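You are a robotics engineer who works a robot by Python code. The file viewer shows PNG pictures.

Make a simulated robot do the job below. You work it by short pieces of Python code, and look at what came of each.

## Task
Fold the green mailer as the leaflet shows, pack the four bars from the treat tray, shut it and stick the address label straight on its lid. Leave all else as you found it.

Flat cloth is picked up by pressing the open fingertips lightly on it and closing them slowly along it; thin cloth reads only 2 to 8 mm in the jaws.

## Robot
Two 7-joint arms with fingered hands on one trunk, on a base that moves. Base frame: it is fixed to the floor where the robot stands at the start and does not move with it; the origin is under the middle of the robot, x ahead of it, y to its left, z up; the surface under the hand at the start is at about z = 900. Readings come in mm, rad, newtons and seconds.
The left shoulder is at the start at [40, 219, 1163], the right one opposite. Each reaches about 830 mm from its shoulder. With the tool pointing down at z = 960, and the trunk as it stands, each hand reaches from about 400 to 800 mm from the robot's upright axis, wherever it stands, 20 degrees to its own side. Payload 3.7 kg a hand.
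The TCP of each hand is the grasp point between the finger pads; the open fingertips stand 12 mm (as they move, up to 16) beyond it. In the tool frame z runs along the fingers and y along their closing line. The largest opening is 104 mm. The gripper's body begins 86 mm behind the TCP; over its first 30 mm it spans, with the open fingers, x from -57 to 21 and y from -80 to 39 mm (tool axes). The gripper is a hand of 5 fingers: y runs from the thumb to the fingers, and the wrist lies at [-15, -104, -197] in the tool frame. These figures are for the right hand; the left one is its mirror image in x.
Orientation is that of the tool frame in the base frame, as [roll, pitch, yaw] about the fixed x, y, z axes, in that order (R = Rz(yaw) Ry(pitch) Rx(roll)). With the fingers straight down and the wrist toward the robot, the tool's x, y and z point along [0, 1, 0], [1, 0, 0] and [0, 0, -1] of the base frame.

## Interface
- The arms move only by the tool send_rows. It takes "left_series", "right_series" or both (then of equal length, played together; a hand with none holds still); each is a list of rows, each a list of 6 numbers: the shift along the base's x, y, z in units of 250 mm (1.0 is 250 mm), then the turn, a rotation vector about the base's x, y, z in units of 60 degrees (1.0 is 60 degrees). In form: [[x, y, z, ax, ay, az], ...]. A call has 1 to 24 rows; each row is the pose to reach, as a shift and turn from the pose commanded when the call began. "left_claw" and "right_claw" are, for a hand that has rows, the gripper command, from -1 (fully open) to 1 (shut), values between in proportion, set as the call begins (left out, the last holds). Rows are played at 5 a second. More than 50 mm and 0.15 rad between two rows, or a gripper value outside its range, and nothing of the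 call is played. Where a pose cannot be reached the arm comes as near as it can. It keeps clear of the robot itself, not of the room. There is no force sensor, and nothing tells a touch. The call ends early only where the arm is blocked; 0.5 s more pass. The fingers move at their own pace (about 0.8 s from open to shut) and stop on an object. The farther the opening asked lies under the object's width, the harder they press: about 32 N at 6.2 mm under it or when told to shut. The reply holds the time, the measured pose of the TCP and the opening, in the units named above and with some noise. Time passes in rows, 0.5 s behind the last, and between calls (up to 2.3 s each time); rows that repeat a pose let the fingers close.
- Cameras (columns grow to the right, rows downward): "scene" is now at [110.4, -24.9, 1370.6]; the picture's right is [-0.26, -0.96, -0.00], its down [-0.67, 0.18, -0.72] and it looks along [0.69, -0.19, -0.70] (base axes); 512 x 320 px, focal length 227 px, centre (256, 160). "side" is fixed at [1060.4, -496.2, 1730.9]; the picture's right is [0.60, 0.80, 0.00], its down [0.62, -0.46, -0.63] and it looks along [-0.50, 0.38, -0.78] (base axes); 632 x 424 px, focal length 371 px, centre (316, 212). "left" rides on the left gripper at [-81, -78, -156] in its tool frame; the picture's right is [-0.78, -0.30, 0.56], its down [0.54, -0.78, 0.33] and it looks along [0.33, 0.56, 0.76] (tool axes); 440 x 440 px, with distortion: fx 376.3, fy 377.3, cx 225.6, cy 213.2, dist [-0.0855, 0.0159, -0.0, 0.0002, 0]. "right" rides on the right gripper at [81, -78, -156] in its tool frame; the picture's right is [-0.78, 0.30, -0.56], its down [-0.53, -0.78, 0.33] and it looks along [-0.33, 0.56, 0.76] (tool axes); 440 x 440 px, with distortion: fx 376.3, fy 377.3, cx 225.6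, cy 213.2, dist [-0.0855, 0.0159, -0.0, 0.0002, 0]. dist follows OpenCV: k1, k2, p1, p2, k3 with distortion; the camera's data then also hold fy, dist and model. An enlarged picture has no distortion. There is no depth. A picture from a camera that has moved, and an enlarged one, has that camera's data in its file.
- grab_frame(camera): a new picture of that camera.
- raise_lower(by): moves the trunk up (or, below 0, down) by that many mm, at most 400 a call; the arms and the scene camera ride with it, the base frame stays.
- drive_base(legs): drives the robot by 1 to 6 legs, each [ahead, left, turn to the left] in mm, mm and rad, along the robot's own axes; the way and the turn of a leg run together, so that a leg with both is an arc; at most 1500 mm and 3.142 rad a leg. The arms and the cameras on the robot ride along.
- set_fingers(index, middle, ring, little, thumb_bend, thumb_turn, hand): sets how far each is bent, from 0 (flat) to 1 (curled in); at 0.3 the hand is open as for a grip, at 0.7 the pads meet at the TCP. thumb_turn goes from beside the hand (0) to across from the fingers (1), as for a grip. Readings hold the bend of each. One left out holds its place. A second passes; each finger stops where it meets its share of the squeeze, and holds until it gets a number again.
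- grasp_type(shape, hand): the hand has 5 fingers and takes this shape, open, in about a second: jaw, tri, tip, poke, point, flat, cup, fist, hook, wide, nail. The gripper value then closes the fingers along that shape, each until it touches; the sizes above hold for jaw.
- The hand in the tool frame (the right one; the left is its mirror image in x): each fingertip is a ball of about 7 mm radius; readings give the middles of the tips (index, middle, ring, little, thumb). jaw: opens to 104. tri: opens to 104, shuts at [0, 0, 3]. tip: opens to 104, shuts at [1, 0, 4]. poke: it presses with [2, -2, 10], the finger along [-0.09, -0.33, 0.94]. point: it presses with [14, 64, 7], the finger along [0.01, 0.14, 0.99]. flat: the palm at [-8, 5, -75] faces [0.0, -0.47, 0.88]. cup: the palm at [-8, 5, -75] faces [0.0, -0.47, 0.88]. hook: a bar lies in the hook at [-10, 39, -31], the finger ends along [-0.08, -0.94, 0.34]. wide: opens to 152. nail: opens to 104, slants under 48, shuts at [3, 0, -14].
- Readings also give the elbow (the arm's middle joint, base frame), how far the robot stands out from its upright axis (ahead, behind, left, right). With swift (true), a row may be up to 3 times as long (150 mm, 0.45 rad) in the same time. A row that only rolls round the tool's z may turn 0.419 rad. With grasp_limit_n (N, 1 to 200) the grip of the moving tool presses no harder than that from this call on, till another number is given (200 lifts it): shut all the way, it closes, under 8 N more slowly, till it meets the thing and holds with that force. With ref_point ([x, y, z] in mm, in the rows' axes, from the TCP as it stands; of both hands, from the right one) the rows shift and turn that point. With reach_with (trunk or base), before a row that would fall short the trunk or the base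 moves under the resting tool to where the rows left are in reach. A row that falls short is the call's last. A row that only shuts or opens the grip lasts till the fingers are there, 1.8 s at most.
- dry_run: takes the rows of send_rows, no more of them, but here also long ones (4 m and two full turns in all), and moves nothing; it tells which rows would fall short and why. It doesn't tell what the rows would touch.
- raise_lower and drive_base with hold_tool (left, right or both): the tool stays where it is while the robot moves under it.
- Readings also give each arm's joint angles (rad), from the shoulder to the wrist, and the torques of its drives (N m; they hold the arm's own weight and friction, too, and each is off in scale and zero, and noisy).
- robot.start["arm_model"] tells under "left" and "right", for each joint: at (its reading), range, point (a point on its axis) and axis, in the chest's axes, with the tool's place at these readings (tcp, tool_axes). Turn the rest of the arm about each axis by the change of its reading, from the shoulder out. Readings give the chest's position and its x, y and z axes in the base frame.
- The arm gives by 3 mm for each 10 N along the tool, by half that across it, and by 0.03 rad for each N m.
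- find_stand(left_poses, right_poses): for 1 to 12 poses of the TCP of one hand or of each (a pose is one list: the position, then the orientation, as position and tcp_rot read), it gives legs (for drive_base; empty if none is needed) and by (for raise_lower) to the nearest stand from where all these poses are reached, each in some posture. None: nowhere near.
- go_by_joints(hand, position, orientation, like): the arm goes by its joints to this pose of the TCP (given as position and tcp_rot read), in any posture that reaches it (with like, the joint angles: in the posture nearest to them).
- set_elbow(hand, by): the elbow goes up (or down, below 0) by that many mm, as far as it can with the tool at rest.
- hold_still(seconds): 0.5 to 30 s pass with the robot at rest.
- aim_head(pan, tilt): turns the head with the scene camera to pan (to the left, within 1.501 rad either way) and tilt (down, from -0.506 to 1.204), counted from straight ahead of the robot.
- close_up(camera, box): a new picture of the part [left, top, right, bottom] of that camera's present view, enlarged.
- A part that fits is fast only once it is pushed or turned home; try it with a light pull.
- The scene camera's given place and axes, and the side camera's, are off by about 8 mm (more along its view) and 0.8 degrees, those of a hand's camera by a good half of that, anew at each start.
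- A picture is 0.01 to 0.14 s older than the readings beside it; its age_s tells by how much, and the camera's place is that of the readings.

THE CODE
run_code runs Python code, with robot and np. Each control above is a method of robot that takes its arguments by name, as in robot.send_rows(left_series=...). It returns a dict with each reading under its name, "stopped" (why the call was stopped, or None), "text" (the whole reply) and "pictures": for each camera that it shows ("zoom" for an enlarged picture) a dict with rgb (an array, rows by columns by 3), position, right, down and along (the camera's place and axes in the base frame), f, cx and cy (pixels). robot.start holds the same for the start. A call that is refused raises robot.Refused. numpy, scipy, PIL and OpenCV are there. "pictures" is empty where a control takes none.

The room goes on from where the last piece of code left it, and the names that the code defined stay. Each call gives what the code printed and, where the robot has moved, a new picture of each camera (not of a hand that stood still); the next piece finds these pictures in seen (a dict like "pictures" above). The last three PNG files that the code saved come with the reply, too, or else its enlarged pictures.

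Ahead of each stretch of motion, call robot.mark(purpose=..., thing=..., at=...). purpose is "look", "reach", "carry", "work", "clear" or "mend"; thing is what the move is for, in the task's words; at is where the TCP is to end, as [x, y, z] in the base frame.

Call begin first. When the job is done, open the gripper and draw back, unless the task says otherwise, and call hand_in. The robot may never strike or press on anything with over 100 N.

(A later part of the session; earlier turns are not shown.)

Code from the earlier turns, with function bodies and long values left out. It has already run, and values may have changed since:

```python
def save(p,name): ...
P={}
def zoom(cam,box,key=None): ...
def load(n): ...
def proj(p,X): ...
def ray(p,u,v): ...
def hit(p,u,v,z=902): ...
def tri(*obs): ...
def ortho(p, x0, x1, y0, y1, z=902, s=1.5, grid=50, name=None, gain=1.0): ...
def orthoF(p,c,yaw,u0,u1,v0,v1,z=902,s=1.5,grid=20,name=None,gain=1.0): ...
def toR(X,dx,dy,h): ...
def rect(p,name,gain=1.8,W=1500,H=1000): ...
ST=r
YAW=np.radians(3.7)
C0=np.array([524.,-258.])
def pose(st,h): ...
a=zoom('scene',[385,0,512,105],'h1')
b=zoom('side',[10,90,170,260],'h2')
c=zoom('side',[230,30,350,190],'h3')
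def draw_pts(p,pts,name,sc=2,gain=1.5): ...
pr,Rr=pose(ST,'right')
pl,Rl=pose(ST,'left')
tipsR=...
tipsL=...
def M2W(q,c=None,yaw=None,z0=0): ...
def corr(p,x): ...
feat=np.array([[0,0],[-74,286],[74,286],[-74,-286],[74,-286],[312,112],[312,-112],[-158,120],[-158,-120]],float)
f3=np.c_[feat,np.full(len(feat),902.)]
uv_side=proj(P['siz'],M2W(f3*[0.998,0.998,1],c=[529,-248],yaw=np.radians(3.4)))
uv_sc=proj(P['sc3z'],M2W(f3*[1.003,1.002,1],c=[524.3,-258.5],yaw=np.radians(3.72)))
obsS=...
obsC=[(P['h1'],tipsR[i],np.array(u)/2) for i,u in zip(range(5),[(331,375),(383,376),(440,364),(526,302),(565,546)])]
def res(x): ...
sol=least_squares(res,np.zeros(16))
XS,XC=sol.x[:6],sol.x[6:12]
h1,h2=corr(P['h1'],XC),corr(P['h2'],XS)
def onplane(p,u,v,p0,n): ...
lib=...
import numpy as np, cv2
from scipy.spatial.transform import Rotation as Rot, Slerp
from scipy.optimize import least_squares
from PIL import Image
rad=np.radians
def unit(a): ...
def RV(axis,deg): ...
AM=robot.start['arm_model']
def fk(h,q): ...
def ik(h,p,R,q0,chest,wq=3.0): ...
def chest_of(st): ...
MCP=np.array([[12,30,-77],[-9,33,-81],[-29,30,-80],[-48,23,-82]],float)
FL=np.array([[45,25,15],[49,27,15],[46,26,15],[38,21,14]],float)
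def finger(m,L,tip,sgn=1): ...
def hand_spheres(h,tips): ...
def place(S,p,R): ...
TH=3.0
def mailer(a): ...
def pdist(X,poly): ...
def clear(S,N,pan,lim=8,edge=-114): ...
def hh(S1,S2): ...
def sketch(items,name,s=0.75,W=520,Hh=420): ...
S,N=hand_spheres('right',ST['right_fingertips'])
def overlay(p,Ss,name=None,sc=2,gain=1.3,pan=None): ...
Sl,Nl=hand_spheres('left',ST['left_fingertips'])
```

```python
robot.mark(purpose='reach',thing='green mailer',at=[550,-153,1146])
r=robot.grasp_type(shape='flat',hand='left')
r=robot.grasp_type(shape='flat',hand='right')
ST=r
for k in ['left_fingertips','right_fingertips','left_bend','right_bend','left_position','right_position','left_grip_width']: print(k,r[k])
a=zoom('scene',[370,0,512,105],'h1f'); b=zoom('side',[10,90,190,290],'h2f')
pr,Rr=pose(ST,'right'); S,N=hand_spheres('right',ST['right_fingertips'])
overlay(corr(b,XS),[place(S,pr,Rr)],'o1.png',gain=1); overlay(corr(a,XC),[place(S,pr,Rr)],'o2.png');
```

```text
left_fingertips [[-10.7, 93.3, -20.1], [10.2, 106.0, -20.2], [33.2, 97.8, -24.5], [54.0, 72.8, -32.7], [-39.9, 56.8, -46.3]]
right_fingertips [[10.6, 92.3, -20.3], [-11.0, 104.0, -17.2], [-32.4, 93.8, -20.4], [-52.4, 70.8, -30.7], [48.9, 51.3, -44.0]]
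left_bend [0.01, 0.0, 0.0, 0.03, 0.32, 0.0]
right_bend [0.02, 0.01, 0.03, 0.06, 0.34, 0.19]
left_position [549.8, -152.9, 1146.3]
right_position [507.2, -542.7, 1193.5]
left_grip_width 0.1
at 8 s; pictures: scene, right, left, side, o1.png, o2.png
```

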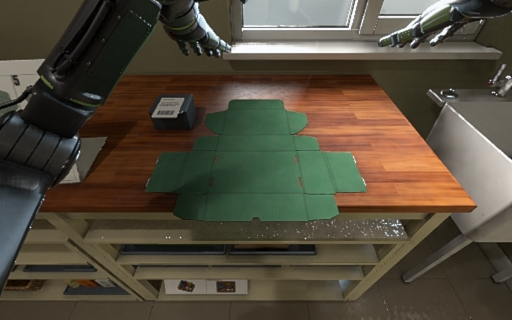

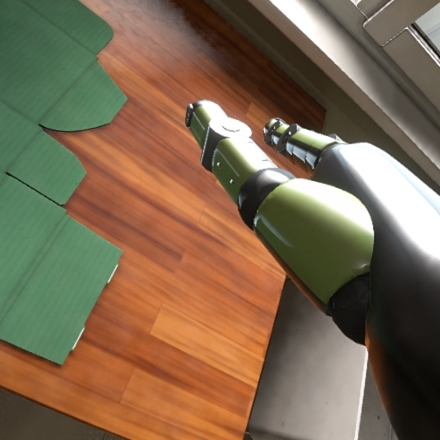

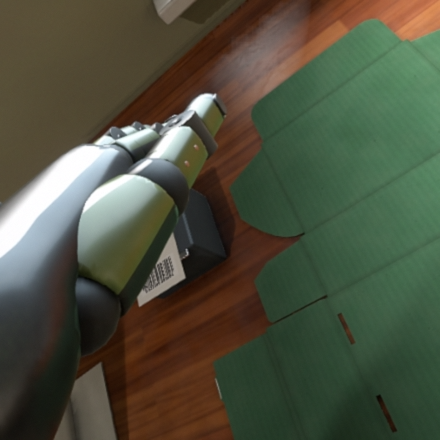

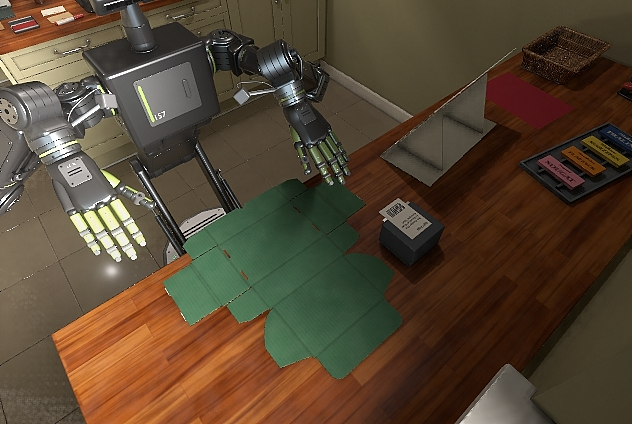

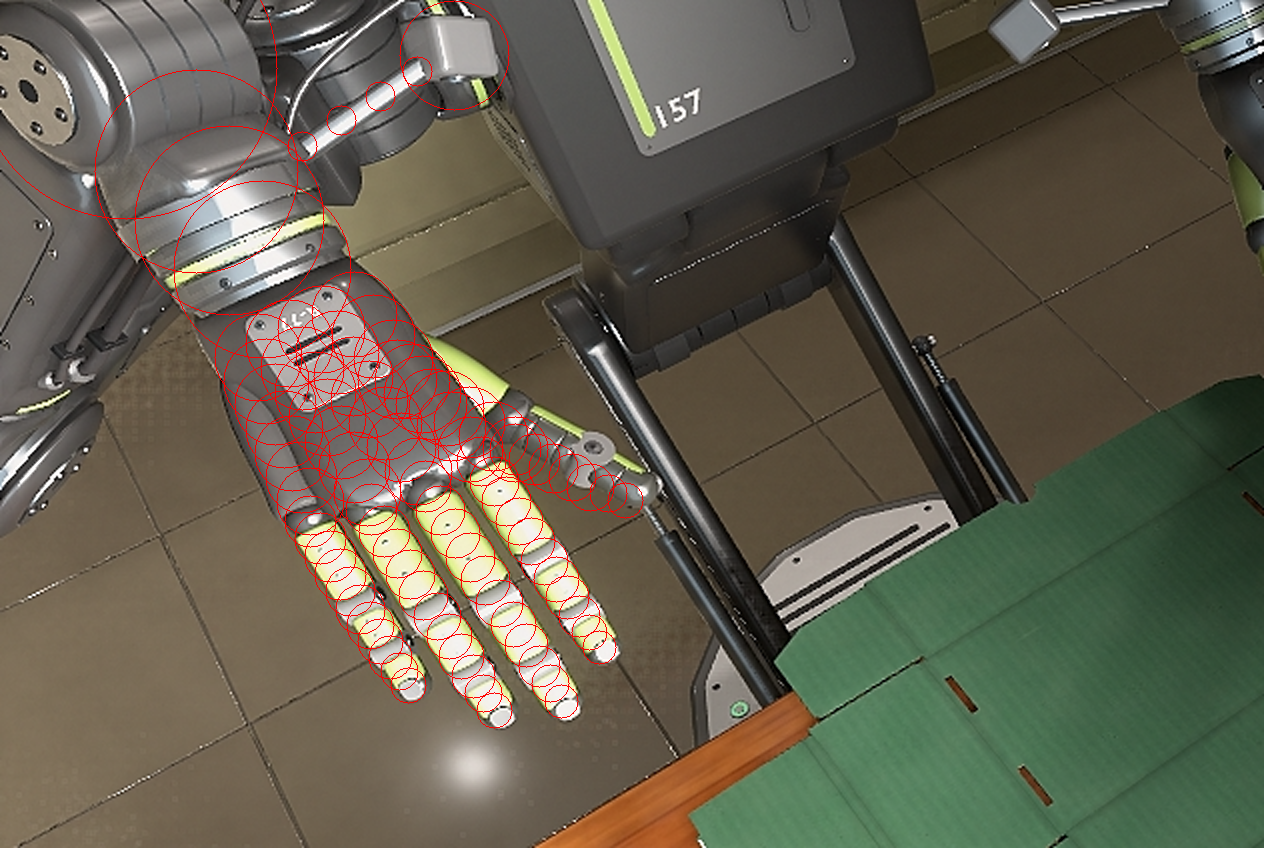

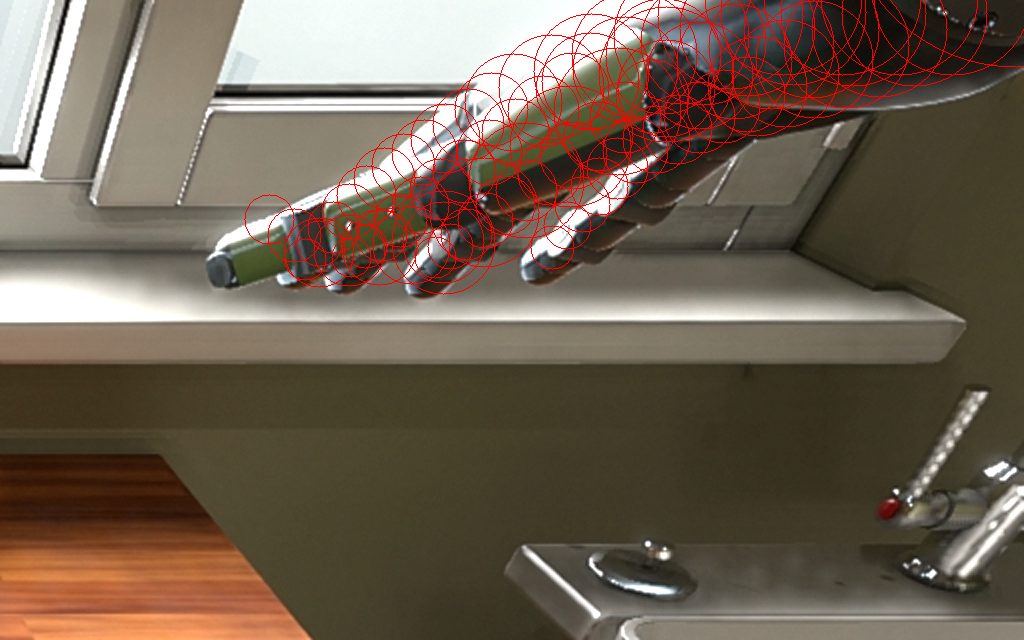

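```python
a=zoom('left',[165,80,245,160]); b=zoom('right',[170,85,290,175]); c=zoom('side',[90,220,160,270])
```

```text
at 8 s; pictures: 032_zoom.png, 033_zoom.png, 034_zoom.png
```

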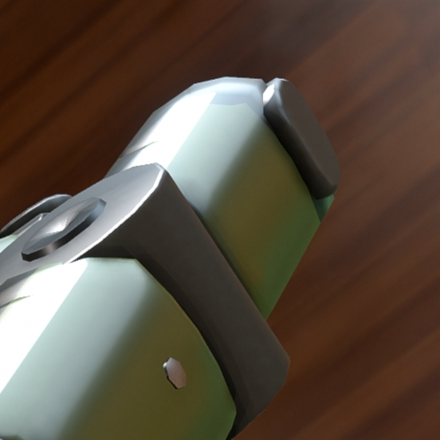

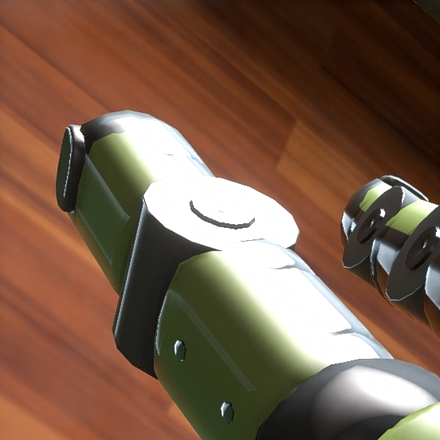

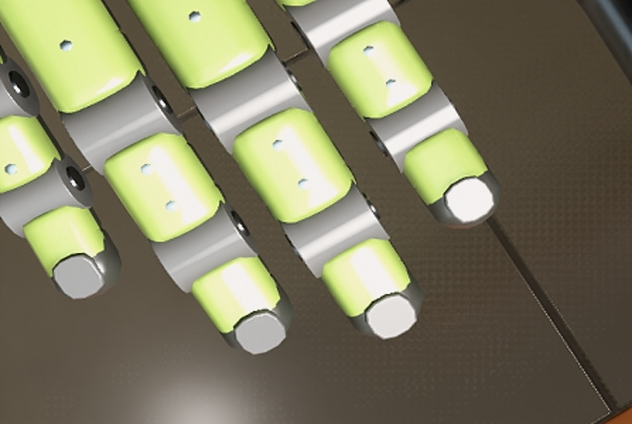

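```python
lib2=r'''
ZT=899.0   # table height estimate
C0=np.array([523.5,-256.0]); YAW=rad(3.7)
FLAT={'left':np.array([[-10.7,93.3,-20.1],[10.2,106.0,-20.2],[33.2,97.8,-24.5],[54.0,72.8,-32.7],[-39.9,56.8,-46.3]])}
FLAT['right']=FLAT['left']*[-1,1,1]
def RM(): return Rot.from_euler('z',YAW).as_matrix()
def m2w(p): return np.asarray(p,float)@RM().T+np.array([C0[0],C0[1],ZT])
def w2m(p): return (np.asarray(p,float)-np.array([C0[0],C0[1],ZT]))@RM()
def W(P): return (m2w(P[0]),RM()@P[1])
def Mf(P): return (w2m(P[0]),RM().T@P[1])
AT=unit([0,0.77,0.64]); NT=np.array([0,-AT[2],AT[1]])
def Rfing(a,n):
    a=unit(a); n=np.asarray(n,float); n=unit(n-a*(a@n))
    return np.array([np.cross(a,n),a,n]).T@np.array([[1,0,0],AT,NT])
def adir(az,incl): return np.array([np.cos(rad(az))*np.cos(rad(incl)),np.sin(rad(az))*np.cos(rad(incl)),-np.sin(rad(incl))])
def Rf(az,incl,roll=0):
    # fingers point to azimuth az (deg, from ahead to the left), incl below level; roll 0 = palm down, + = right-handed about the fingers
    a=adir(az,incl); return RV(a,roll)@Rfing(a,[-np.cos(rad(az))*0.01,-np.sin(rad(az))*0.01,-1])
def Rt(az,tilt=0,lean=0):
    # tool z down, tool y to azimuth az; tilt swings tool z toward +y; lean turns about tool y
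    R0=np.array([[0,1,0],[1,0,0],[0,0,-1.]]).T
    return RV([0,0,1],az)@R0@RV([1,0,0],-tilt)@RV([0,1,0],lean)
def at(pt,R,loc): return (np.asarray(pt,float)-R@np.asarray(loc,float),R)
def rotP(P,p,ax,deg):
    R=RV(ax,deg); p=np.asarray(p,float); return (p+R@(P[0]-p),R@P[1])
def interp(P0,P1,t,loc=np.zeros(3)):
    R=Rot.from_rotvec(Rot.from_matrix(P1[1]@P0[1].T).as_rotvec()*t).as_matrix()@P0[1]
    a=(P0[0]+P0[1]@loc)*(1-t)+(P1[0]+P1[1]@loc)*t
    return (a-R@loc,R)
def ang(P0,P1): return np.linalg.norm(Rot.from_matrix(P1[1]@P0[1].T).as_rotvec())
def resample(Ps,v=40,w=0.13,loc=np.zeros(3),n=None,smooth=0):
    D=[Ps[0]]
    for a,b in zip(Ps[:-1],Ps[1:]):
        k=max(1,int(np.ceil(max(np.linalg.norm(b[0]-a[0])/3,ang(a,b)/0.012))))
        D+=[interp(a,b,(i+1)/k,np.asarray(loc,float)) for i in range(k)]
    for it in range(smooth):
        D=[D[0]]+[interp(interp(D[i-1],D[i+1],0.5),D[i],0.34) for i in range(1,len(D)-1)]+[D[-1]]
    s=np.r_[0,np.cumsum([max(np.linalg.norm(b[0]-a[0])/v,ang(a,b)/w,1e-9) for a,b in zip(D[:-1],D[1:])])]
    n=n or max(1,int(np.ceil(s[-1]-1e-6))); out=[]
    for x in np.linspace(0,s[-1],n+1)[1:]:
        i=min(np.searchsorted(s,x,'right')-1,len(D)-2); out.append(interp(D[i],D[i+1],min(1,(x-s[i])/(s[i+1]-s[i]))))
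    return out
def track(h,Ps,q0,chest,show=1,tips=None,pans=None,other=None):
    q=np.array(q0,float); rg=np.array(AM[h]['range'])
    if tips is not None: S,N=hand_spheres(h,tips)
    for i,Pm in enumerate(Ps):
        Pw=W(Pm); q,e,er,pts=ik(h,Pw[0],Pw[1],q,chest)
        mg=np.minimum(q-rg[:,0],rg[:,1]-q)
        if show and (i%show==0 or i==len(Ps)-1 or e>2):
            ex=''
            if tips is not None:
                Sx=place(S,*Pm)
                if pans is not None: ex=str(clear(Sx,N,pans[i] if isinstance(pans,list) else pans))
                if other is not None: ex+=' hh %.0f'%hh(Sx,other)
            print(i,'e%.0f/%.2f'%(e,er),q.round(1),'m%.2f(j%d)'%(mg.min(),mg.argmin()+1),'elb',w2m(pts[3]).round(),'wr',w2m(pts[5]).round(),ex)
    return q
'''
exec(lib2)
np.set_printoptions(suppress=True,linewidth=200)
ch0=chest_of(ST)
def chestD(dD,dz=0,dv=0): return (ch0[0]+RM()@np.array([dD,dv,dz]),ch0[1])
print('chest in M',w2m(ch0[0]))
MT={h:FLAT[h][1] for h in FLAT}
PR0=Mf(pose(ST,'right')); PL0=Mf(pose(ST,'left'))
# scoop start: palm up
for sg in (1,-1):
    print('roll dir',sg)
    A=at([235,-215,25],Rf(58,30,180),MT['right'])
    mid=at([170,-260,170],Rf(30,35,90*sg),MT['right'])
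    path=resample([PR0,mid,A],v=45,w=0.14,loc=MT['right'])
    q=track('right',path,ST['right_joint angles'],chestD(70),show=4)
```

```text
chest in M [-538.60348339   -4.35174468  263.4       ]
roll dir 1
0 e0/0.00 [ 1.7  1.  -0.9  1.9 -1.7  1.8 -2.3] m0.21(j6) elb [-258. -487.  291.] wr [-125. -308.  481.] 
4 e0/0.00 [ 1.6  1.1 -1.   1.8 -1.6  1.4 -2. ] m0.59(j6) elb [-272. -497.  273.] wr [ -74. -341.  423.] 
8 e0/0.00 [ 1.3  1.1 -1.   1.7 -1.4  1.  -1.8] m0.81(j4) elb [-277. -499.  239.] wr [ -33. -371.  342.] 
12 e0/0.00 [ 1.2  1.  -1.   1.5 -1.2  0.9 -1.6] m1.05(j4) elb [-249. -478.  214.] wr [  19. -386.  288.] 
16 e0/0.00 [ 1.2  0.8 -1.   1.1 -1.   1.  -1.4] m1.04(j6) elb [-216. -443.  186.] wr [  72. -403.  224.] 
19 e0/0.00 [ 1.1  0.7 -0.9  0.8 -0.9  1.  -1.4] m0.75(j4) elb [-189. -403.  166.] wr [ 104. -415.  161.] 
roll dir -1
0 e0/0.00 [ 1.7  1.1 -0.9  2.  -1.8  1.8 -2.5] m0.20(j6) elb [-266. -492.  293.] wr [-136. -303.  476.] 
4 e0/0.00 [ 2.4  1.2 -2.   2.  -1.7  1.2 -3. ] m0.04(j7) elb [-335. -510.  359.] wr [-118. -323.  419.] 
5 e4/0.04 [ 2.7  1.1 -2.5  2.  -1.7  0.9 -3. ] m0.04(j3) elb [-352. -492.  411.] wr [-115. -320.  401.] 
6 e9/0.09 [ 2.7  1.1 -2.5  2.  -1.9  0.9 -3. ] m0.04(j7) elb [-343. -492.  408.] wr [-110. -315.  382.] 
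7 e14/0.13 [ 2.6  1.  -2.5  2.  -2.   0.8 -3. ] m0.04(j7) elb [-334. -490.  405.] wr [-105. -311.  363.] 
8 e18/0.17 [ 2.6  1.  -2.5  2.  -2.2  0.8 -3. ] m0.04(j3) elb [-323. -488.  401.] wr [ -97. -310.  344.] 
9 e22/0.21 [ 2.5  1.  -2.5  2.  -2.3  0.7 -3. ] m0.04(j3) elb [-313. -486.  396.] wr [ -89. -311.  325.] 
10 e25/0.25 [ 2.4  1.  -2.5  2.  -2.5  0.7 -3. ] m0.04(j3) elb [-304. -485.  389.] wr [ -79. -316.  306.] 
11 e27/0.27 [ 2.4  1.  -2.5  1.9 -2.7  0.6 -3. ] m0.04(j3) elb [-297. -486.  380.] wr [ -68. -327.  287.] 
12 e28/0.29 [ 2.3  1.  -2.5  1.9 -2.8  0.4 -3. ] m0.04(j3) elb [-290. -486.  372.] wr [ -54. -344.  273.] 
13 e32/0.30 [ 2.3  0.9 -2.5  1.8 -2.8  0.4 -3. ] m0.04(j3) elb [-273. -472.  380.] wr [ -32. -341.  275.] 
14 e34/0.32 [ 2.3  0.9 -2.5  1.7 -2.8  0.3 -3. ] m0.04(j3) elb [-260. -461.  385.] wr [ -16. -338.  277.] 
15 e38/0.37 [ 2.2  0.8 -2.5  1.7 -2.8  0.3 -3. ] m0.04(j3) elb [-247. -449.  389.] wr [  -2. -332.  278.] 
16 e42/0.43 [ 2.2  0.8 -2.5  1.6 -2.8  0.3 -3. ] m0.04(j3) elb [-236. -437.  393.] wr [  11. -325.  280.] 
17 e46/0.51 [ 2.2  0.7 -2.5  1.5 -2.8  0.2 -3. ] m0.04(j3) elb [-225. -425.  395.] wr [  23. -316.  281.] 
18 e51/0.60 [ 2.2  0.7 -2.5  1.5 -2.8  0.2 -3. ] m0.04(j3) elb [-214. -412.  398.] wr [  33. -305.  282.] 
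19 e57/0.70 [ 2.2  0.6 -2.5  1.5 -2.8  0.2 -3. ] m0.04(j3) elb [-205. -399.  400.] wr [  41. -291.  282.] 
20 e63/0.80 [ 2.2  0.6 -2.5  1.5 -2.8  0.2 -3. ] m0.04(j3) elb [-196. -386.  401.] wr [  47. -274.  280.] 
21 e69/0.90 [ 2.1  0.5 -2.5  1.5 -2.8  0.3 -3. ] m0.04(j3) elb [-188. -371.  404.] wr [  48. -252.  276.] 
22 e75/1.00 [ 2.1  0.5 -2.5  1.5 -2.8  0.4 -3. ] m0.04(j3) elb [-180. -356.  406.] wr [  46. -227.  270.] 
23 e82/1.10 [ 2.1  0.4 -2.5  1.5 -2.8  0.5 -3. ] m0.04(j3) elb [-173. -339.  408.] wr [  39. -200.  261.] 
24 e90/1.20 [ 2.1  0.4 -2.5  1.5 -2.8  0.6 -3. ] m0.04(j3) elb [-167. -322.  409.] wr [  30. -173.  251.] 
25 e99/1.30 [ 2.1  0.3 -2.5  1.6 -2.8  0.7 -3. ] m0.04(j3) elb [-161. -305.  410.] wr [  18. -148.  239.] 
26 e109/1.40 [ 2.1  0.2 -2.5  1.6 -2.8  0.8 -3. ] m0.04(j3) elb [-157. -288.  410.] wr [   5. -125.  228.] 
27 e120/1.50 [ 2.1  0.2 -2.5  1.7 -2.8  0.9 -3. ] m0.04(j3) elb [-154. -272.  410.] wr [ -11. -104.  217.]
at 8 s; pictures: none, as the robot has not moved
```

```python
SF={h:hand_spheres(h,FLAT[h]) for h in FLAT}
ch=chestD(70)
Hlid=at([245,-55,10],Rf(-25,40),MT['left']); Hbase=at([45,-20,10],Rf(-25,38),MT['left'])
pathL=resample([PL0,at([230,-20,90],Rf(-20,40),MT['left']),Hlid],loc=MT['left'])
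qL=track('left',pathL,ST['left_joint angles'],ch,show=4,tips=FLAT['left'],pans=mailer({}))
qL2=track('left',resample([Hlid,Hbase]),qL,ch,show=4,tips=FLAT['left'],pans=mailer({'B':120,'lid':12}))
A=at([200,-190,8],Rf(58,32,180),MT['right'])
path=resample([PR0,at([170,-260,170],Rf(30,35,90),MT['right']),A],v=45,w=0.14,loc=MT['right'])
qR=track('right',path,ST['right_joint angles'],ch,show=20,tips=FLAT['right'],pans=mailer({}),other=place(SF['left'][0],*Hlid))
def swing(th,r,v,az,g,off=-9):
    P=at([79.5+r,v,off],Rf(az,g,180),MT['right']); return rotP(P,[79.5,0,0],[0,-1,0],th)
KS=[(0,150,-140,60,20,8),(20,150,-140,62,18,-3),(45,145,-135,68,14,-5),(70,130,-125,80,6,-7),(90,115,-110,92,0,-8),(115,100,-100,100,-3,-8)]
Ps=[swing(*k) for k in KS]; pans=[mailer({'B':k[0],'fR':(22 if k[0]==0 else 10)}) for k in KS]
qR2=track('right',Ps,qR,ch,tips=FLAT['right'],pans=pans,other=place(SF['left'][0],*Hbase))
sketch([(pans[i],[(place(SF['right'][0],*Ps[i]),(200,0,0)),(place(SF['left'][0],*Hbase),(0,0,200))]) for i in (0,2,5)],'o1.png',s=0.62)
print('front')
Hb2=at([40,-15,10],Rf(-35,58),MT['left'])
track('left',resample([Hbase,Hb2]),qL2,ch,show=4,tips=FLAT['left'],pans=mailer({'B':90,'F':60}))
Fs=[];pf=[]
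for th,r,inc in [(0,58,5),(30,60,5),(60,62,5),(90,62,8),(120,62,10)]:
    t=rad(th); tip=np.array([-79.5-r*np.cos(t)-8.5*np.sin(t),-25,1.5+r*np.sin(t)-8.5*np.cos(t)])
    Fs.append(at(tip,Rf(35,inc,180),MT['right'])); pf.append(mailer({'B':90,'F':th}))
q=track('right',resample([Ps[-1],at([100,-330,120],Rf(60,10,110),MT['right']),at([-170,-250,60],Rf(45,5,160),MT['right']),at([-190,-40,-20],Rf(35,5,180),MT['right'])],loc=MT['right']),qR2,ch,show=5)
track('right',Fs,q,ch,tips=FLAT['right'],pans=pf,other=place(SF['left'][0],*Hb2))
sketch([(pf[i],[(place(SF['right'][0],*Fs[i]),(200,0,0)),(place(SF['left'][0],*Hb2),(0,0,200))]) for i in (0,2,4)],'o2.png',s=0.62)
```

```text
0 e0/0.00 [ 1.5  0.4 -1.   1.8  1.  -1.8  1. ] m0.17(j6) elb [-139.  339.  257.] wr [-54. 106. 414.] []
4 e0/0.00 [ 1.4  0.3 -1.2  1.5  0.9 -1.4  0.8] m0.65(j6) elb [-131.  307.  222.] wr [ 19.  64. 291.] []
7 e0/0.00 [ 1.3  0.2 -1.3  1.2  0.9 -1.1  0.6] m0.61(j2) elb [-130.  264.  178.] wr [ 57.  38. 188.] ['lid:idxT -0', 'table:idxT 3']
0 e0/0.00 [ 1.2  0.3 -1.3  1.4  0.8 -1.1  0.7] m0.70(j2) elb [-137.  290.  171.] wr [ 23.  44. 187.] ['lid:cam 3', 'table:idxT 3']
4 e0/0.00 [ 1.2  0.5 -1.4  2.   0.7 -1.3  1. ] m0.50(j4) elb [-170.  356.  152.] wr [-114.   69.  182.] ['base:idxT -0', 'B:lit -10', 'lid:wrist -5', 'tuck:wrist -17', 'table:idxT 3']
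5 e0/0.00 [ 1.1  0.6 -1.4  2.1  0.6 -1.4  1.1] m0.37(j4) elb [-177.  366.  148.] wr [-149.   76.  181.] ['base:idxT -0', 'table:idxT 3']
0 e0/0.00 [ 1.7  1.  -0.9  1.9 -1.7  1.8 -2.3] m0.21(j6) elb [-258. -487.  291.] wr [-124. -308.  481.] [] hh 221
18 e0/0.00 [ 1.   0.8 -0.9  1.1 -0.9  0.9 -1.2] m1.07(j4) elb [-218. -430.  152.] wr [  72. -386.  152.] ['table:midT 1'] hh 92
0 e0/0.00 [ 1.   0.6 -0.8  0.9 -0.8  0.9 -1.5] m0.84(j4) elb [-196. -381.  120.] wr [  96. -362.  101.] ['fR:idx -10', 'table:midT 1'] hh 167
1 e0/0.00 [ 0.8  0.6 -0.6  1.  -0.7  1.  -1.9] m0.95(j4) elb [-220. -384.   91.] wr [  73. -369.   83.] ['fR:ring -10'] hh 164
2 e0/0.00 [ 0.8  0.5 -0.4  1.  -0.6  1.3 -2.4] m0.65(j7) elb [-228. -375.   74.] wr [  66. -381.   71.] ['eBR:lit 4', 'fR:idx -10'] hh 155
3 e0/0.00 [ 0.9  0.5 -0.4  0.8 -0.7  1.7 -2.8] m0.23(j7) elb [-205. -365.   93.] wr [  87. -394.   80.] ['eBR:lit -5', 'lid:midT 6', 'fR:idxT -6'] hh 140
4 e0/0.00 [ 0.9  0.4 -0.2  0.9 -1.1  1.9 -3. ] m0.04(j7) elb [-200. -350.   87.] wr [  89. -385.  120.] ['B:ringT 5', 'eBR:lit -9', 'lid:idxT -2', 'fR:th -8'] hh 120
5 e22/0.14 [ 0.6  0.3  0.1  1.5 -1.5  2.  -3. ] m0.04(j7) elb [-243. -324.   29.] wr [  17. -367.  159.] ['B:ring -3', 'eBR:lit -8', 'lid:idxT -8', 'fR:idx -8'] hh 90
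front
0 e0/0.00 [ 1.2  0.5 -1.4  2.1  0.8 -1.4  1. ] m0.43(j4) elb [-168.  364.  168.] wr [-125.   76.  205.] ['base:midT 0', 'table:midT 3']
2 e0/0.00 [ 1.3  0.5 -1.4  1.9  1.2 -1.5  0.8] m0.52(j6) elb [-152.  352.  203.] wr [-76.  72. 244.] ['base:midT 0', 'table:midT 3']
0 e12/0.08 [ 0.6  0.4  0.1  1.4 -1.4  2.  -3. ] m0.04(j7) elb [-246. -335.   32.] wr [  17. -398.  147.] 
1 e2/0.02 [ 0.6  0.4  0.2  1.3 -1.4  2.  -3. ] m0.04(j7) elb [-247. -348.   38.] wr [  18. -428.  137.] 
5 e0/0.00 [ 0.6  0.7  0.   1.2 -1.   1.7 -2.7] m0.30(j6) elb [-290. -435.   75.] wr [ -20. -525.  147.] 
10 e0/0.00 [-0.1  0.8  0.5  1.8 -0.8  1.3 -2.1] m0.67(j6) elb [-442. -447.   40.] wr [-170. -519.  122.] 
15 e0/0.00 [-0.8  0.2  0.8  2.3 -0.9  1.2 -1.7] m0.19(j4) elb [-634. -294.   29.] wr [-372. -419.   73.] 
20 e0/0.00 [-1.1 -0.1 -0.1  2.4 -1.2  0.8 -2.1] m0.09(j1) elb [-696. -179.   93.] wr [-417. -193.    2.] 
0 e0/0.00 [-0.8 -0.  -0.2  2.4 -1.4  0.5 -1.8] m0.12(j4) elb [-656. -206.   39.] wr [-365. -178.   15.] ['F:idx -9'] hh 98
1 e3/0.02 [-0.8  0.1 -0.2  2.5 -1.5  0.4 -1.7] m0.04(j4) elb [-648. -239.   32.] wr [-361. -177.   40.] ['F:idx -8'] hh 84
2 e11/0.06 [-0.7  0.2 -0.3  2.5 -1.7  0.3 -1.5] m0.04(j4) elb [-610. -270.    5.] wr [-337. -174.   50.] ['F:idxT -8'] hh 60
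3 e15/0.08 [-0.5  0.  -0.2  2.5 -2.1  0.5 -1.1] m0.04(j4) elb [-575. -221.  -19.] wr [-300. -173.   70.] ['F:idxT -5'] hh 32
4 e8/0.04 [-0.4 -0.1 -0.2  2.5 -2.3  0.7 -0.8] m0.04(j4) elb [-537. -198.  -35.] wr [-273. -176.   92.] ['F:midT 0'] hh 7
at 8 s; pictures: o1.png, o2.png
```

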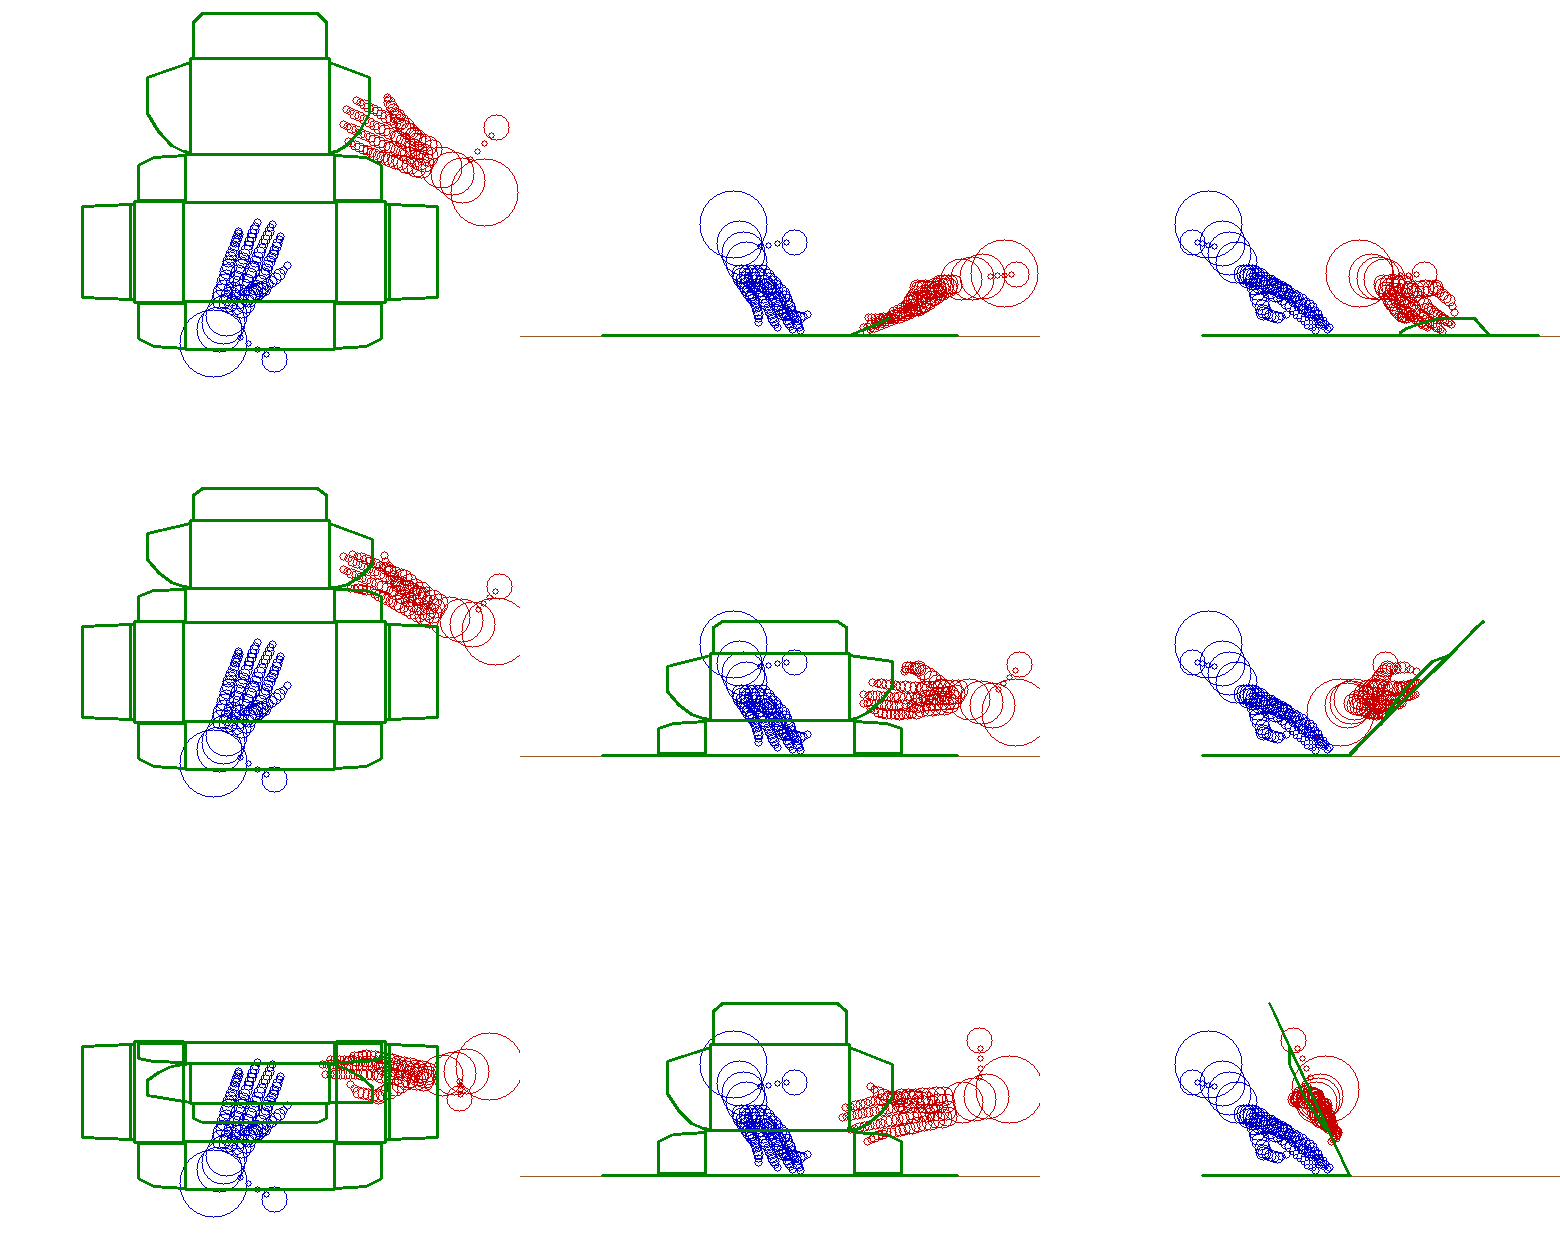

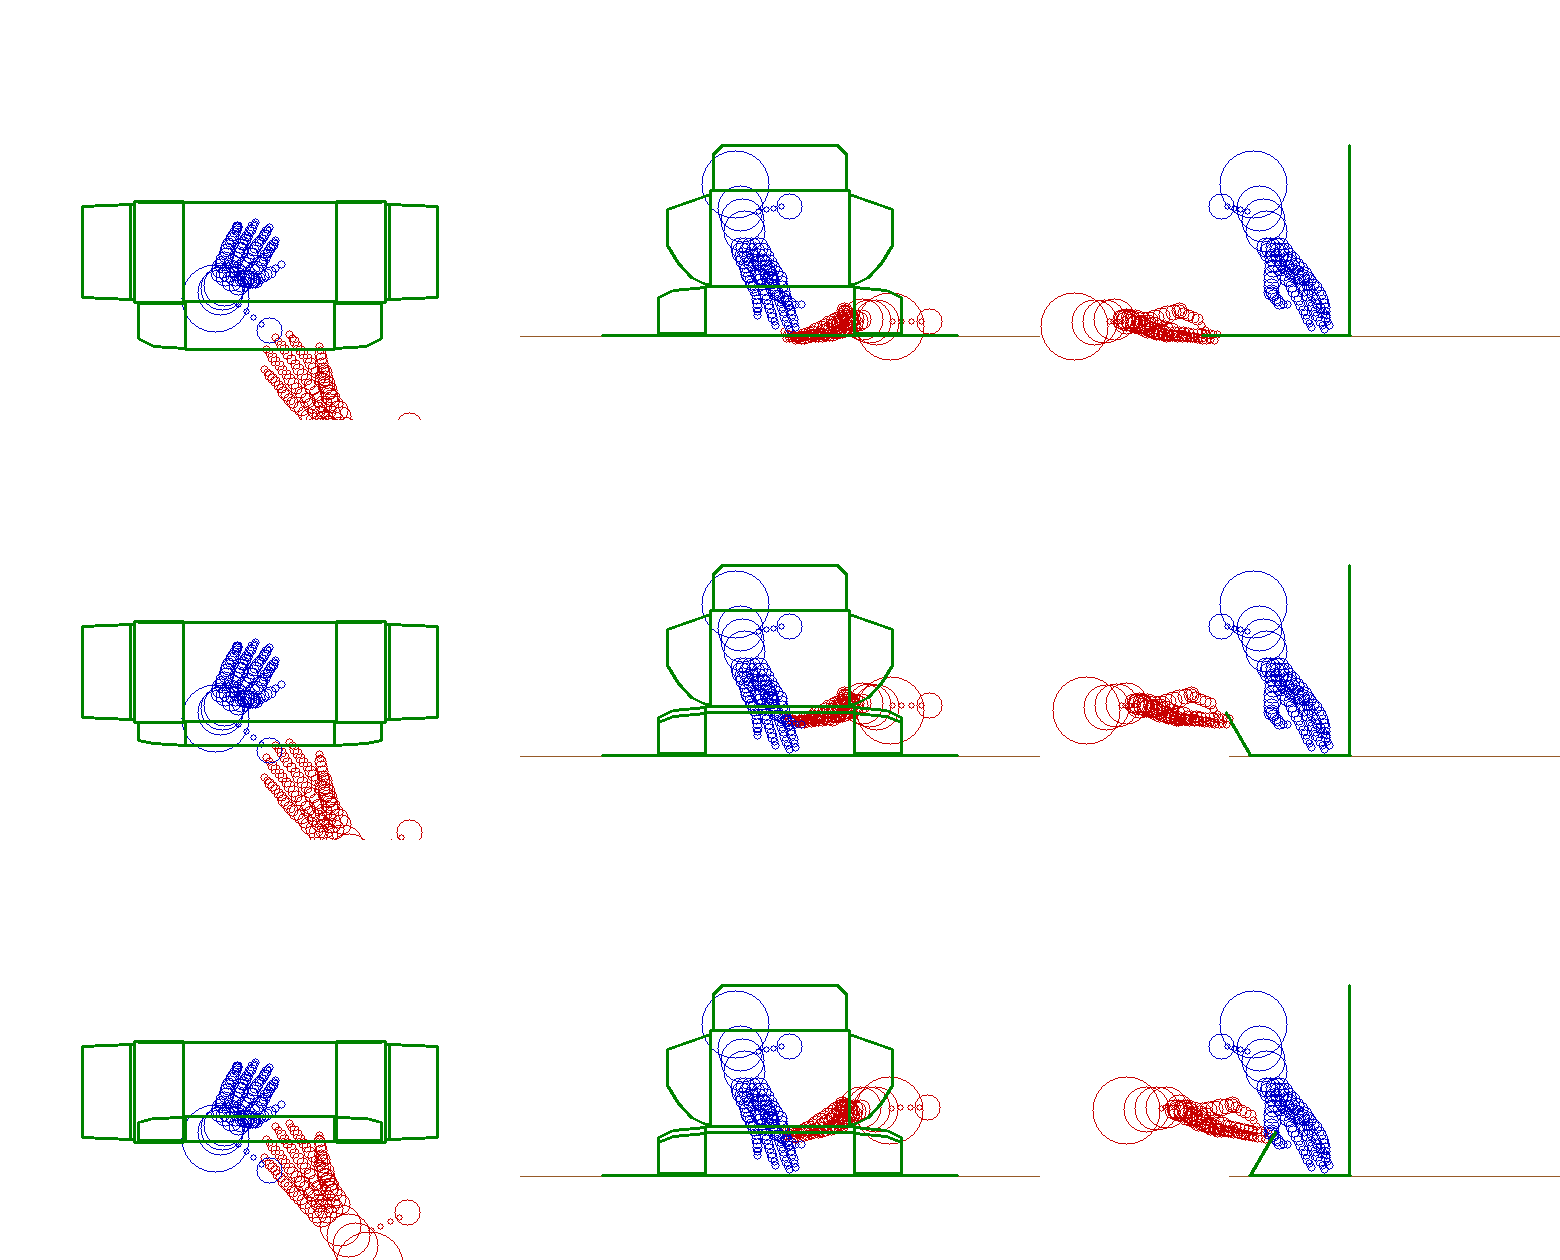

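```python
ch=chestD(70,0,-20)
A0=at([170,-250,110],Rf(55,30,180),MT['right'])
qA,e,er,pts=ik('right',*W(A0),np.array([1.1,0.8,-0.9,1.1,2.2,-0.9,1.9]),ch); print(qA.round(2),e)
q0=np.array(ST['right_joint angles'])
for t in np.linspace(0,1,9):
    p,R,pts=fk('right',q0*(1-t)+qA*t); pw=ch[1]@p+ch[0]; Rw=ch[1]@R
    print(round(t,2),w2m(pw).round(),'tip',w2m(pw+Rw@MT['right']).round(),'cam',w2m(pw+Rw@[85,-86,-167]).round())
KS=[(0,150,-140,60,20,8),(20,150,-135,62,17,-6),(45,145,-125,70,14,-9),(70,140,-115,82,12,-11),(90,135,-108,92,10,-12),(115,135,-105,100,10,-12)]
Ps=[swing(*k) for k in KS]; pans=[mailer({'B':k[0],'fR':(28 if k[0]==0 else 18)}) for k in KS]
qR=track('right',resample([A0,A]),qA,ch,show=20)
qR2=track('right',Ps,qR,ch,tips=FLAT['right'],pans=pans,other=place(SF['left'][0],*Hbase))
sketch([(pans[i],[(place(SF['right'][0],*Ps[i]),(200,0,0)),(place(SF['left'][0],*Hbase),(0,0,200))]) for i in (1,3,5)],'o1.png',s=0.62)
```

```text
[ 1.1   0.97 -0.88  1.34  2.2  -0.87  2.15] 0.002171758435539778
0.0 [  33. -304.  297.] tip [ 139. -314.  317.] cam [ -53. -219.  464.]
0.12 [  14. -182.  316.] tip [ 117. -204.  292.] cam [ -16. -241.  512.]
0.25 [  -0. -128.  407.] tip [  62. -119.  319.] cam [  50. -305.  499.]
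0.38 [  41. -160.  492.] tip [ 22. -89. 412.] cam [  92. -339.  405.]
0.5 [ 121. -230.  502.] tip [  54. -148.  523.] cam [  62. -312.  322.]
0.62 [ 188. -284.  438.] tip [ 166. -271.  543.] cam [   8. -288.  338.]
0.75 [ 216. -302.  348.] tip [ 277. -366.  411.] cam [  19. -340.  395.]
0.88 [ 208. -294.  268.] tip [ 283. -349.  212.] cam [  91. -433.  366.]
1.0 [ 168. -270.  216.] tip [ 170. -250.  110.] cam [ 131. -472.  239.]
0 e0/0.00 [ 1.1  0.9 -0.9  1.3  2.2 -0.9  2.1] m0.68(j5) elb [-245. -484.  176.] wr [  40. -429.  223.] 
3 e0/0.00 [ 1.   0.7 -0.8  1.1  2.1 -0.9  2. ] m0.76(j5) elb [-216. -440.  138.] wr [  72. -386.  152.] 
0 e0/0.00 [ 0.9  0.5 -0.7  0.9  2.2 -0.9  1.7] m0.65(j5) elb [-197. -386.  105.] wr [  96. -362.  101.] ['fR:ring -8', 'table:midT 1'] hh 167
1 e0/0.00 [ 0.8  0.5 -0.4  1.   2.3 -1.   1.3] m0.60(j5) elb [-218. -376.   70.] wr [  75. -365.   76.] ['eBR:lit 5', 'fR:lit -6'] hh 161
2 e0/0.00 [ 0.7  0.4 -0.3  1.   2.3 -1.3  0.9] m0.58(j5) elb [-218. -364.   62.] wr [  75. -374.   74.] ['eBR:lit 1', 'lid:ringT 5', 'fR:litT -8'] hh 149
3 e0/0.00 [ 0.8  0.4 -0.3  1.1  2.2 -1.5  0.5] m0.50(j6) elb [-220. -374.   67.] wr [  71. -381.  107.] ['eBR:lit 6', 'lid:ringT 2', 'fR:th -9'] hh 140
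4 e0/0.00 [ 0.7  0.5 -0.3  1.3  2.1 -1.5  0.3] m0.46(j6) elb [-238. -395.   64.] wr [  45. -379.  140.] ['lid:idxT -5', 'fR:th -8'] hh 130
5 e0/0.00 [ 0.5  0.6 -0.2  1.7  2.  -1.4  0. ] m0.58(j6) elb [-295. -420.   38.] wr [ -26. -373.  146.] ['lid:idxT -7', 'fR:idx -7'] hh 105
at 8 s; pictures: o1.png
```

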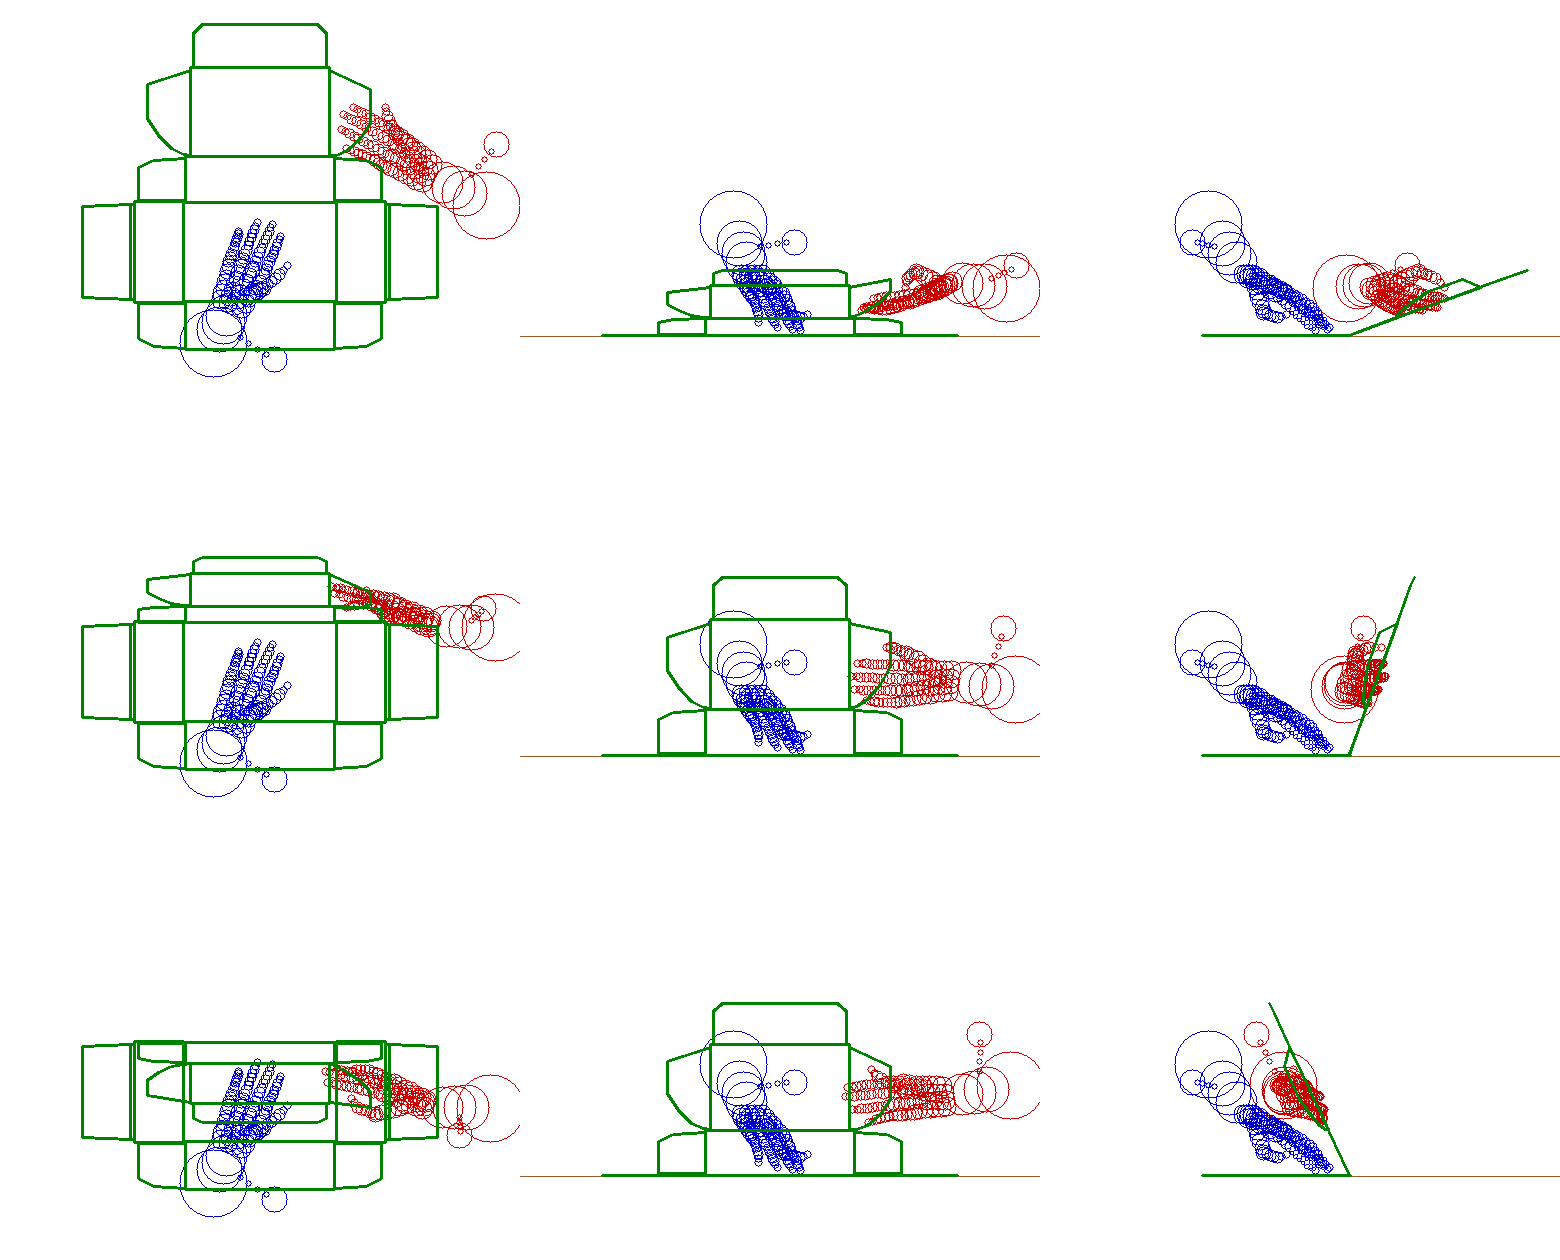

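```python
lib3=r'''
CMD={}
def sync(st,hs=('left','right')):
    for h in hs: CMD[h]=pose(st,h)
def tipsM(st,h):
    p,R=Mf(pose(st,h)); return np.array(st[h+'_fingertips'])@R.T+p
def rows_of(h,Pm):
    p0,R0=CMD[h]; out=[]
    for Px in Pm:
        p,R=W(Px); out.append([float(x) for x in np.r_[(p-p0)/250,Rot.from_matrix(R@R0.T).as_rotvec()/rad(60)]])
    return out
def cur(h): return Mf(CMD[h])
def report(st,hs):
    for h in hs:
        p,R=Mf(pose(st,h)); c=cur(h)
        print(h,'tcp',p.round(1),'dev',(p-c[0]).round(1),'rot',np.degrees(Rot.from_matrix(R@c[1].T).as_rotvec()).round(1),'w',st[h+'_grip_width'],'q',np.round(st[h+'_joint angles'],2),'elb',w2m(st[h+'_elbow']).round())
        print('   tips',tipsM(st,h).round(1).tolist(),'bend',st[h+'_bend'])
def play(left=None,right=None,quiet=False,**kw):
    global ST
    seq={h:list(x) for h,x in (('left',left),('right',right)) if x}
    n=max(len(x) for x in seq.values())
    for h in seq: seq[h]+=[seq[h][-1]]*(n-len(seq[h]))
    nch=int(np.ceil(n/24)); k=int(np.ceil(n/nch))
    for i in range(0,n,k):
        args={h+'_series':rows_of(h,seq[h][i:i+k]) for h in seq}
        if i==0: args.update(kw)
        r=robot.send_rows(**args); ST=r
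        if r['stopped']:
            print('STOPPED',r['stopped']); print(r['text'][:600]); sync(r,seq.keys()); report(r,seq.keys()); return False
        for h in seq: CMD[h]=W(seq[h][i:i+k][-1])
    if not quiet: report(ST,seq.keys())
    return True
def path(h,*Ps,v=42,w=0.13,loc=np.zeros(3),smooth=0,n=None): return resample([cur(h)]+list(Ps),v=v,w=w,loc=loc,smooth=smooth,n=n)
def dry(**kw):
    r=robot.dry_run(**{h+'_series':rows_of(h,x) for h,x in kw.items()}); print(r['text'][:700])
def mark(purpose,thing,P): robot.mark(purpose=purpose,thing=thing,at=[float(round(x)) for x in m2w(P[0])])
def cal(p,cam): return corr(p,{'side':XS,'scene':XC,'left':XL,'right':XR}[cam])
XL=np.zeros(6); XR=np.zeros(6)
def zoomM(cam,pts,pad=10):
    p=cal(robot.grab_frame(camera=cam)['pictures'][cam],cam) if cam not in seen else cal(seen[cam],cam)
    uv=proj(p,m2w(np.array(pts,float))); H,Wd=p['rgb'].shape[:2]
    b=[max(0,uv[:,0].min()-pad),max(0,uv[:,1].min()-pad),min(Wd,uv[:,0].max()+pad),min(H,uv[:,1].max()+pad)]
    return cal(zoom(cam,[int(x) for x in b]),cam)
'''
exec(lib3)
robot.mark(purpose='reach',thing='green mailer',at=[622,-169,1146])
ST=robot.drive_base(legs=[[70,-20,0]]); print(ST['stopped'],ST['robot x, y, heading'],ST['stands out'])
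sync(ST)
Hlid=at([245,-55,10],Rf(-25,40),MT['left'])
Hl1=(Hlid[0]+[0,0,25],Hlid[1])
pl_=path('left',at([225,-25,110],Rf(-20,40),MT['left']),Hl1,loc=MT['left'],smooth=20)
mark('reach','mailer lid, to hold it',Hl1)
play(left=pl_)
```

```text
None [51.5, -308.7, 0.065] [693.0, 342.0, 385.0, 530.0]
left tcp [144.  -15.9  17.1] dev [-0.6  3.5  1.8] rot [0.  0.2 0.1] w 0.1 q [ 1.15  0.22 -1.01  1.29  0.75 -1.27  0.44] elb [-143.  247.  146.]
   tips [[224.3, -64.9, 36.4], [244.6, -51.3, 36.4], [246.9, -27.0, 40.7], [233.0, 2.3, 49.1], [179.1, -76.1, 63.0]] bend [0.01, 0.0, 0.0, 0.03, 0.32, 0.0]
at 12 s; pictures: scene, right, left, side
```

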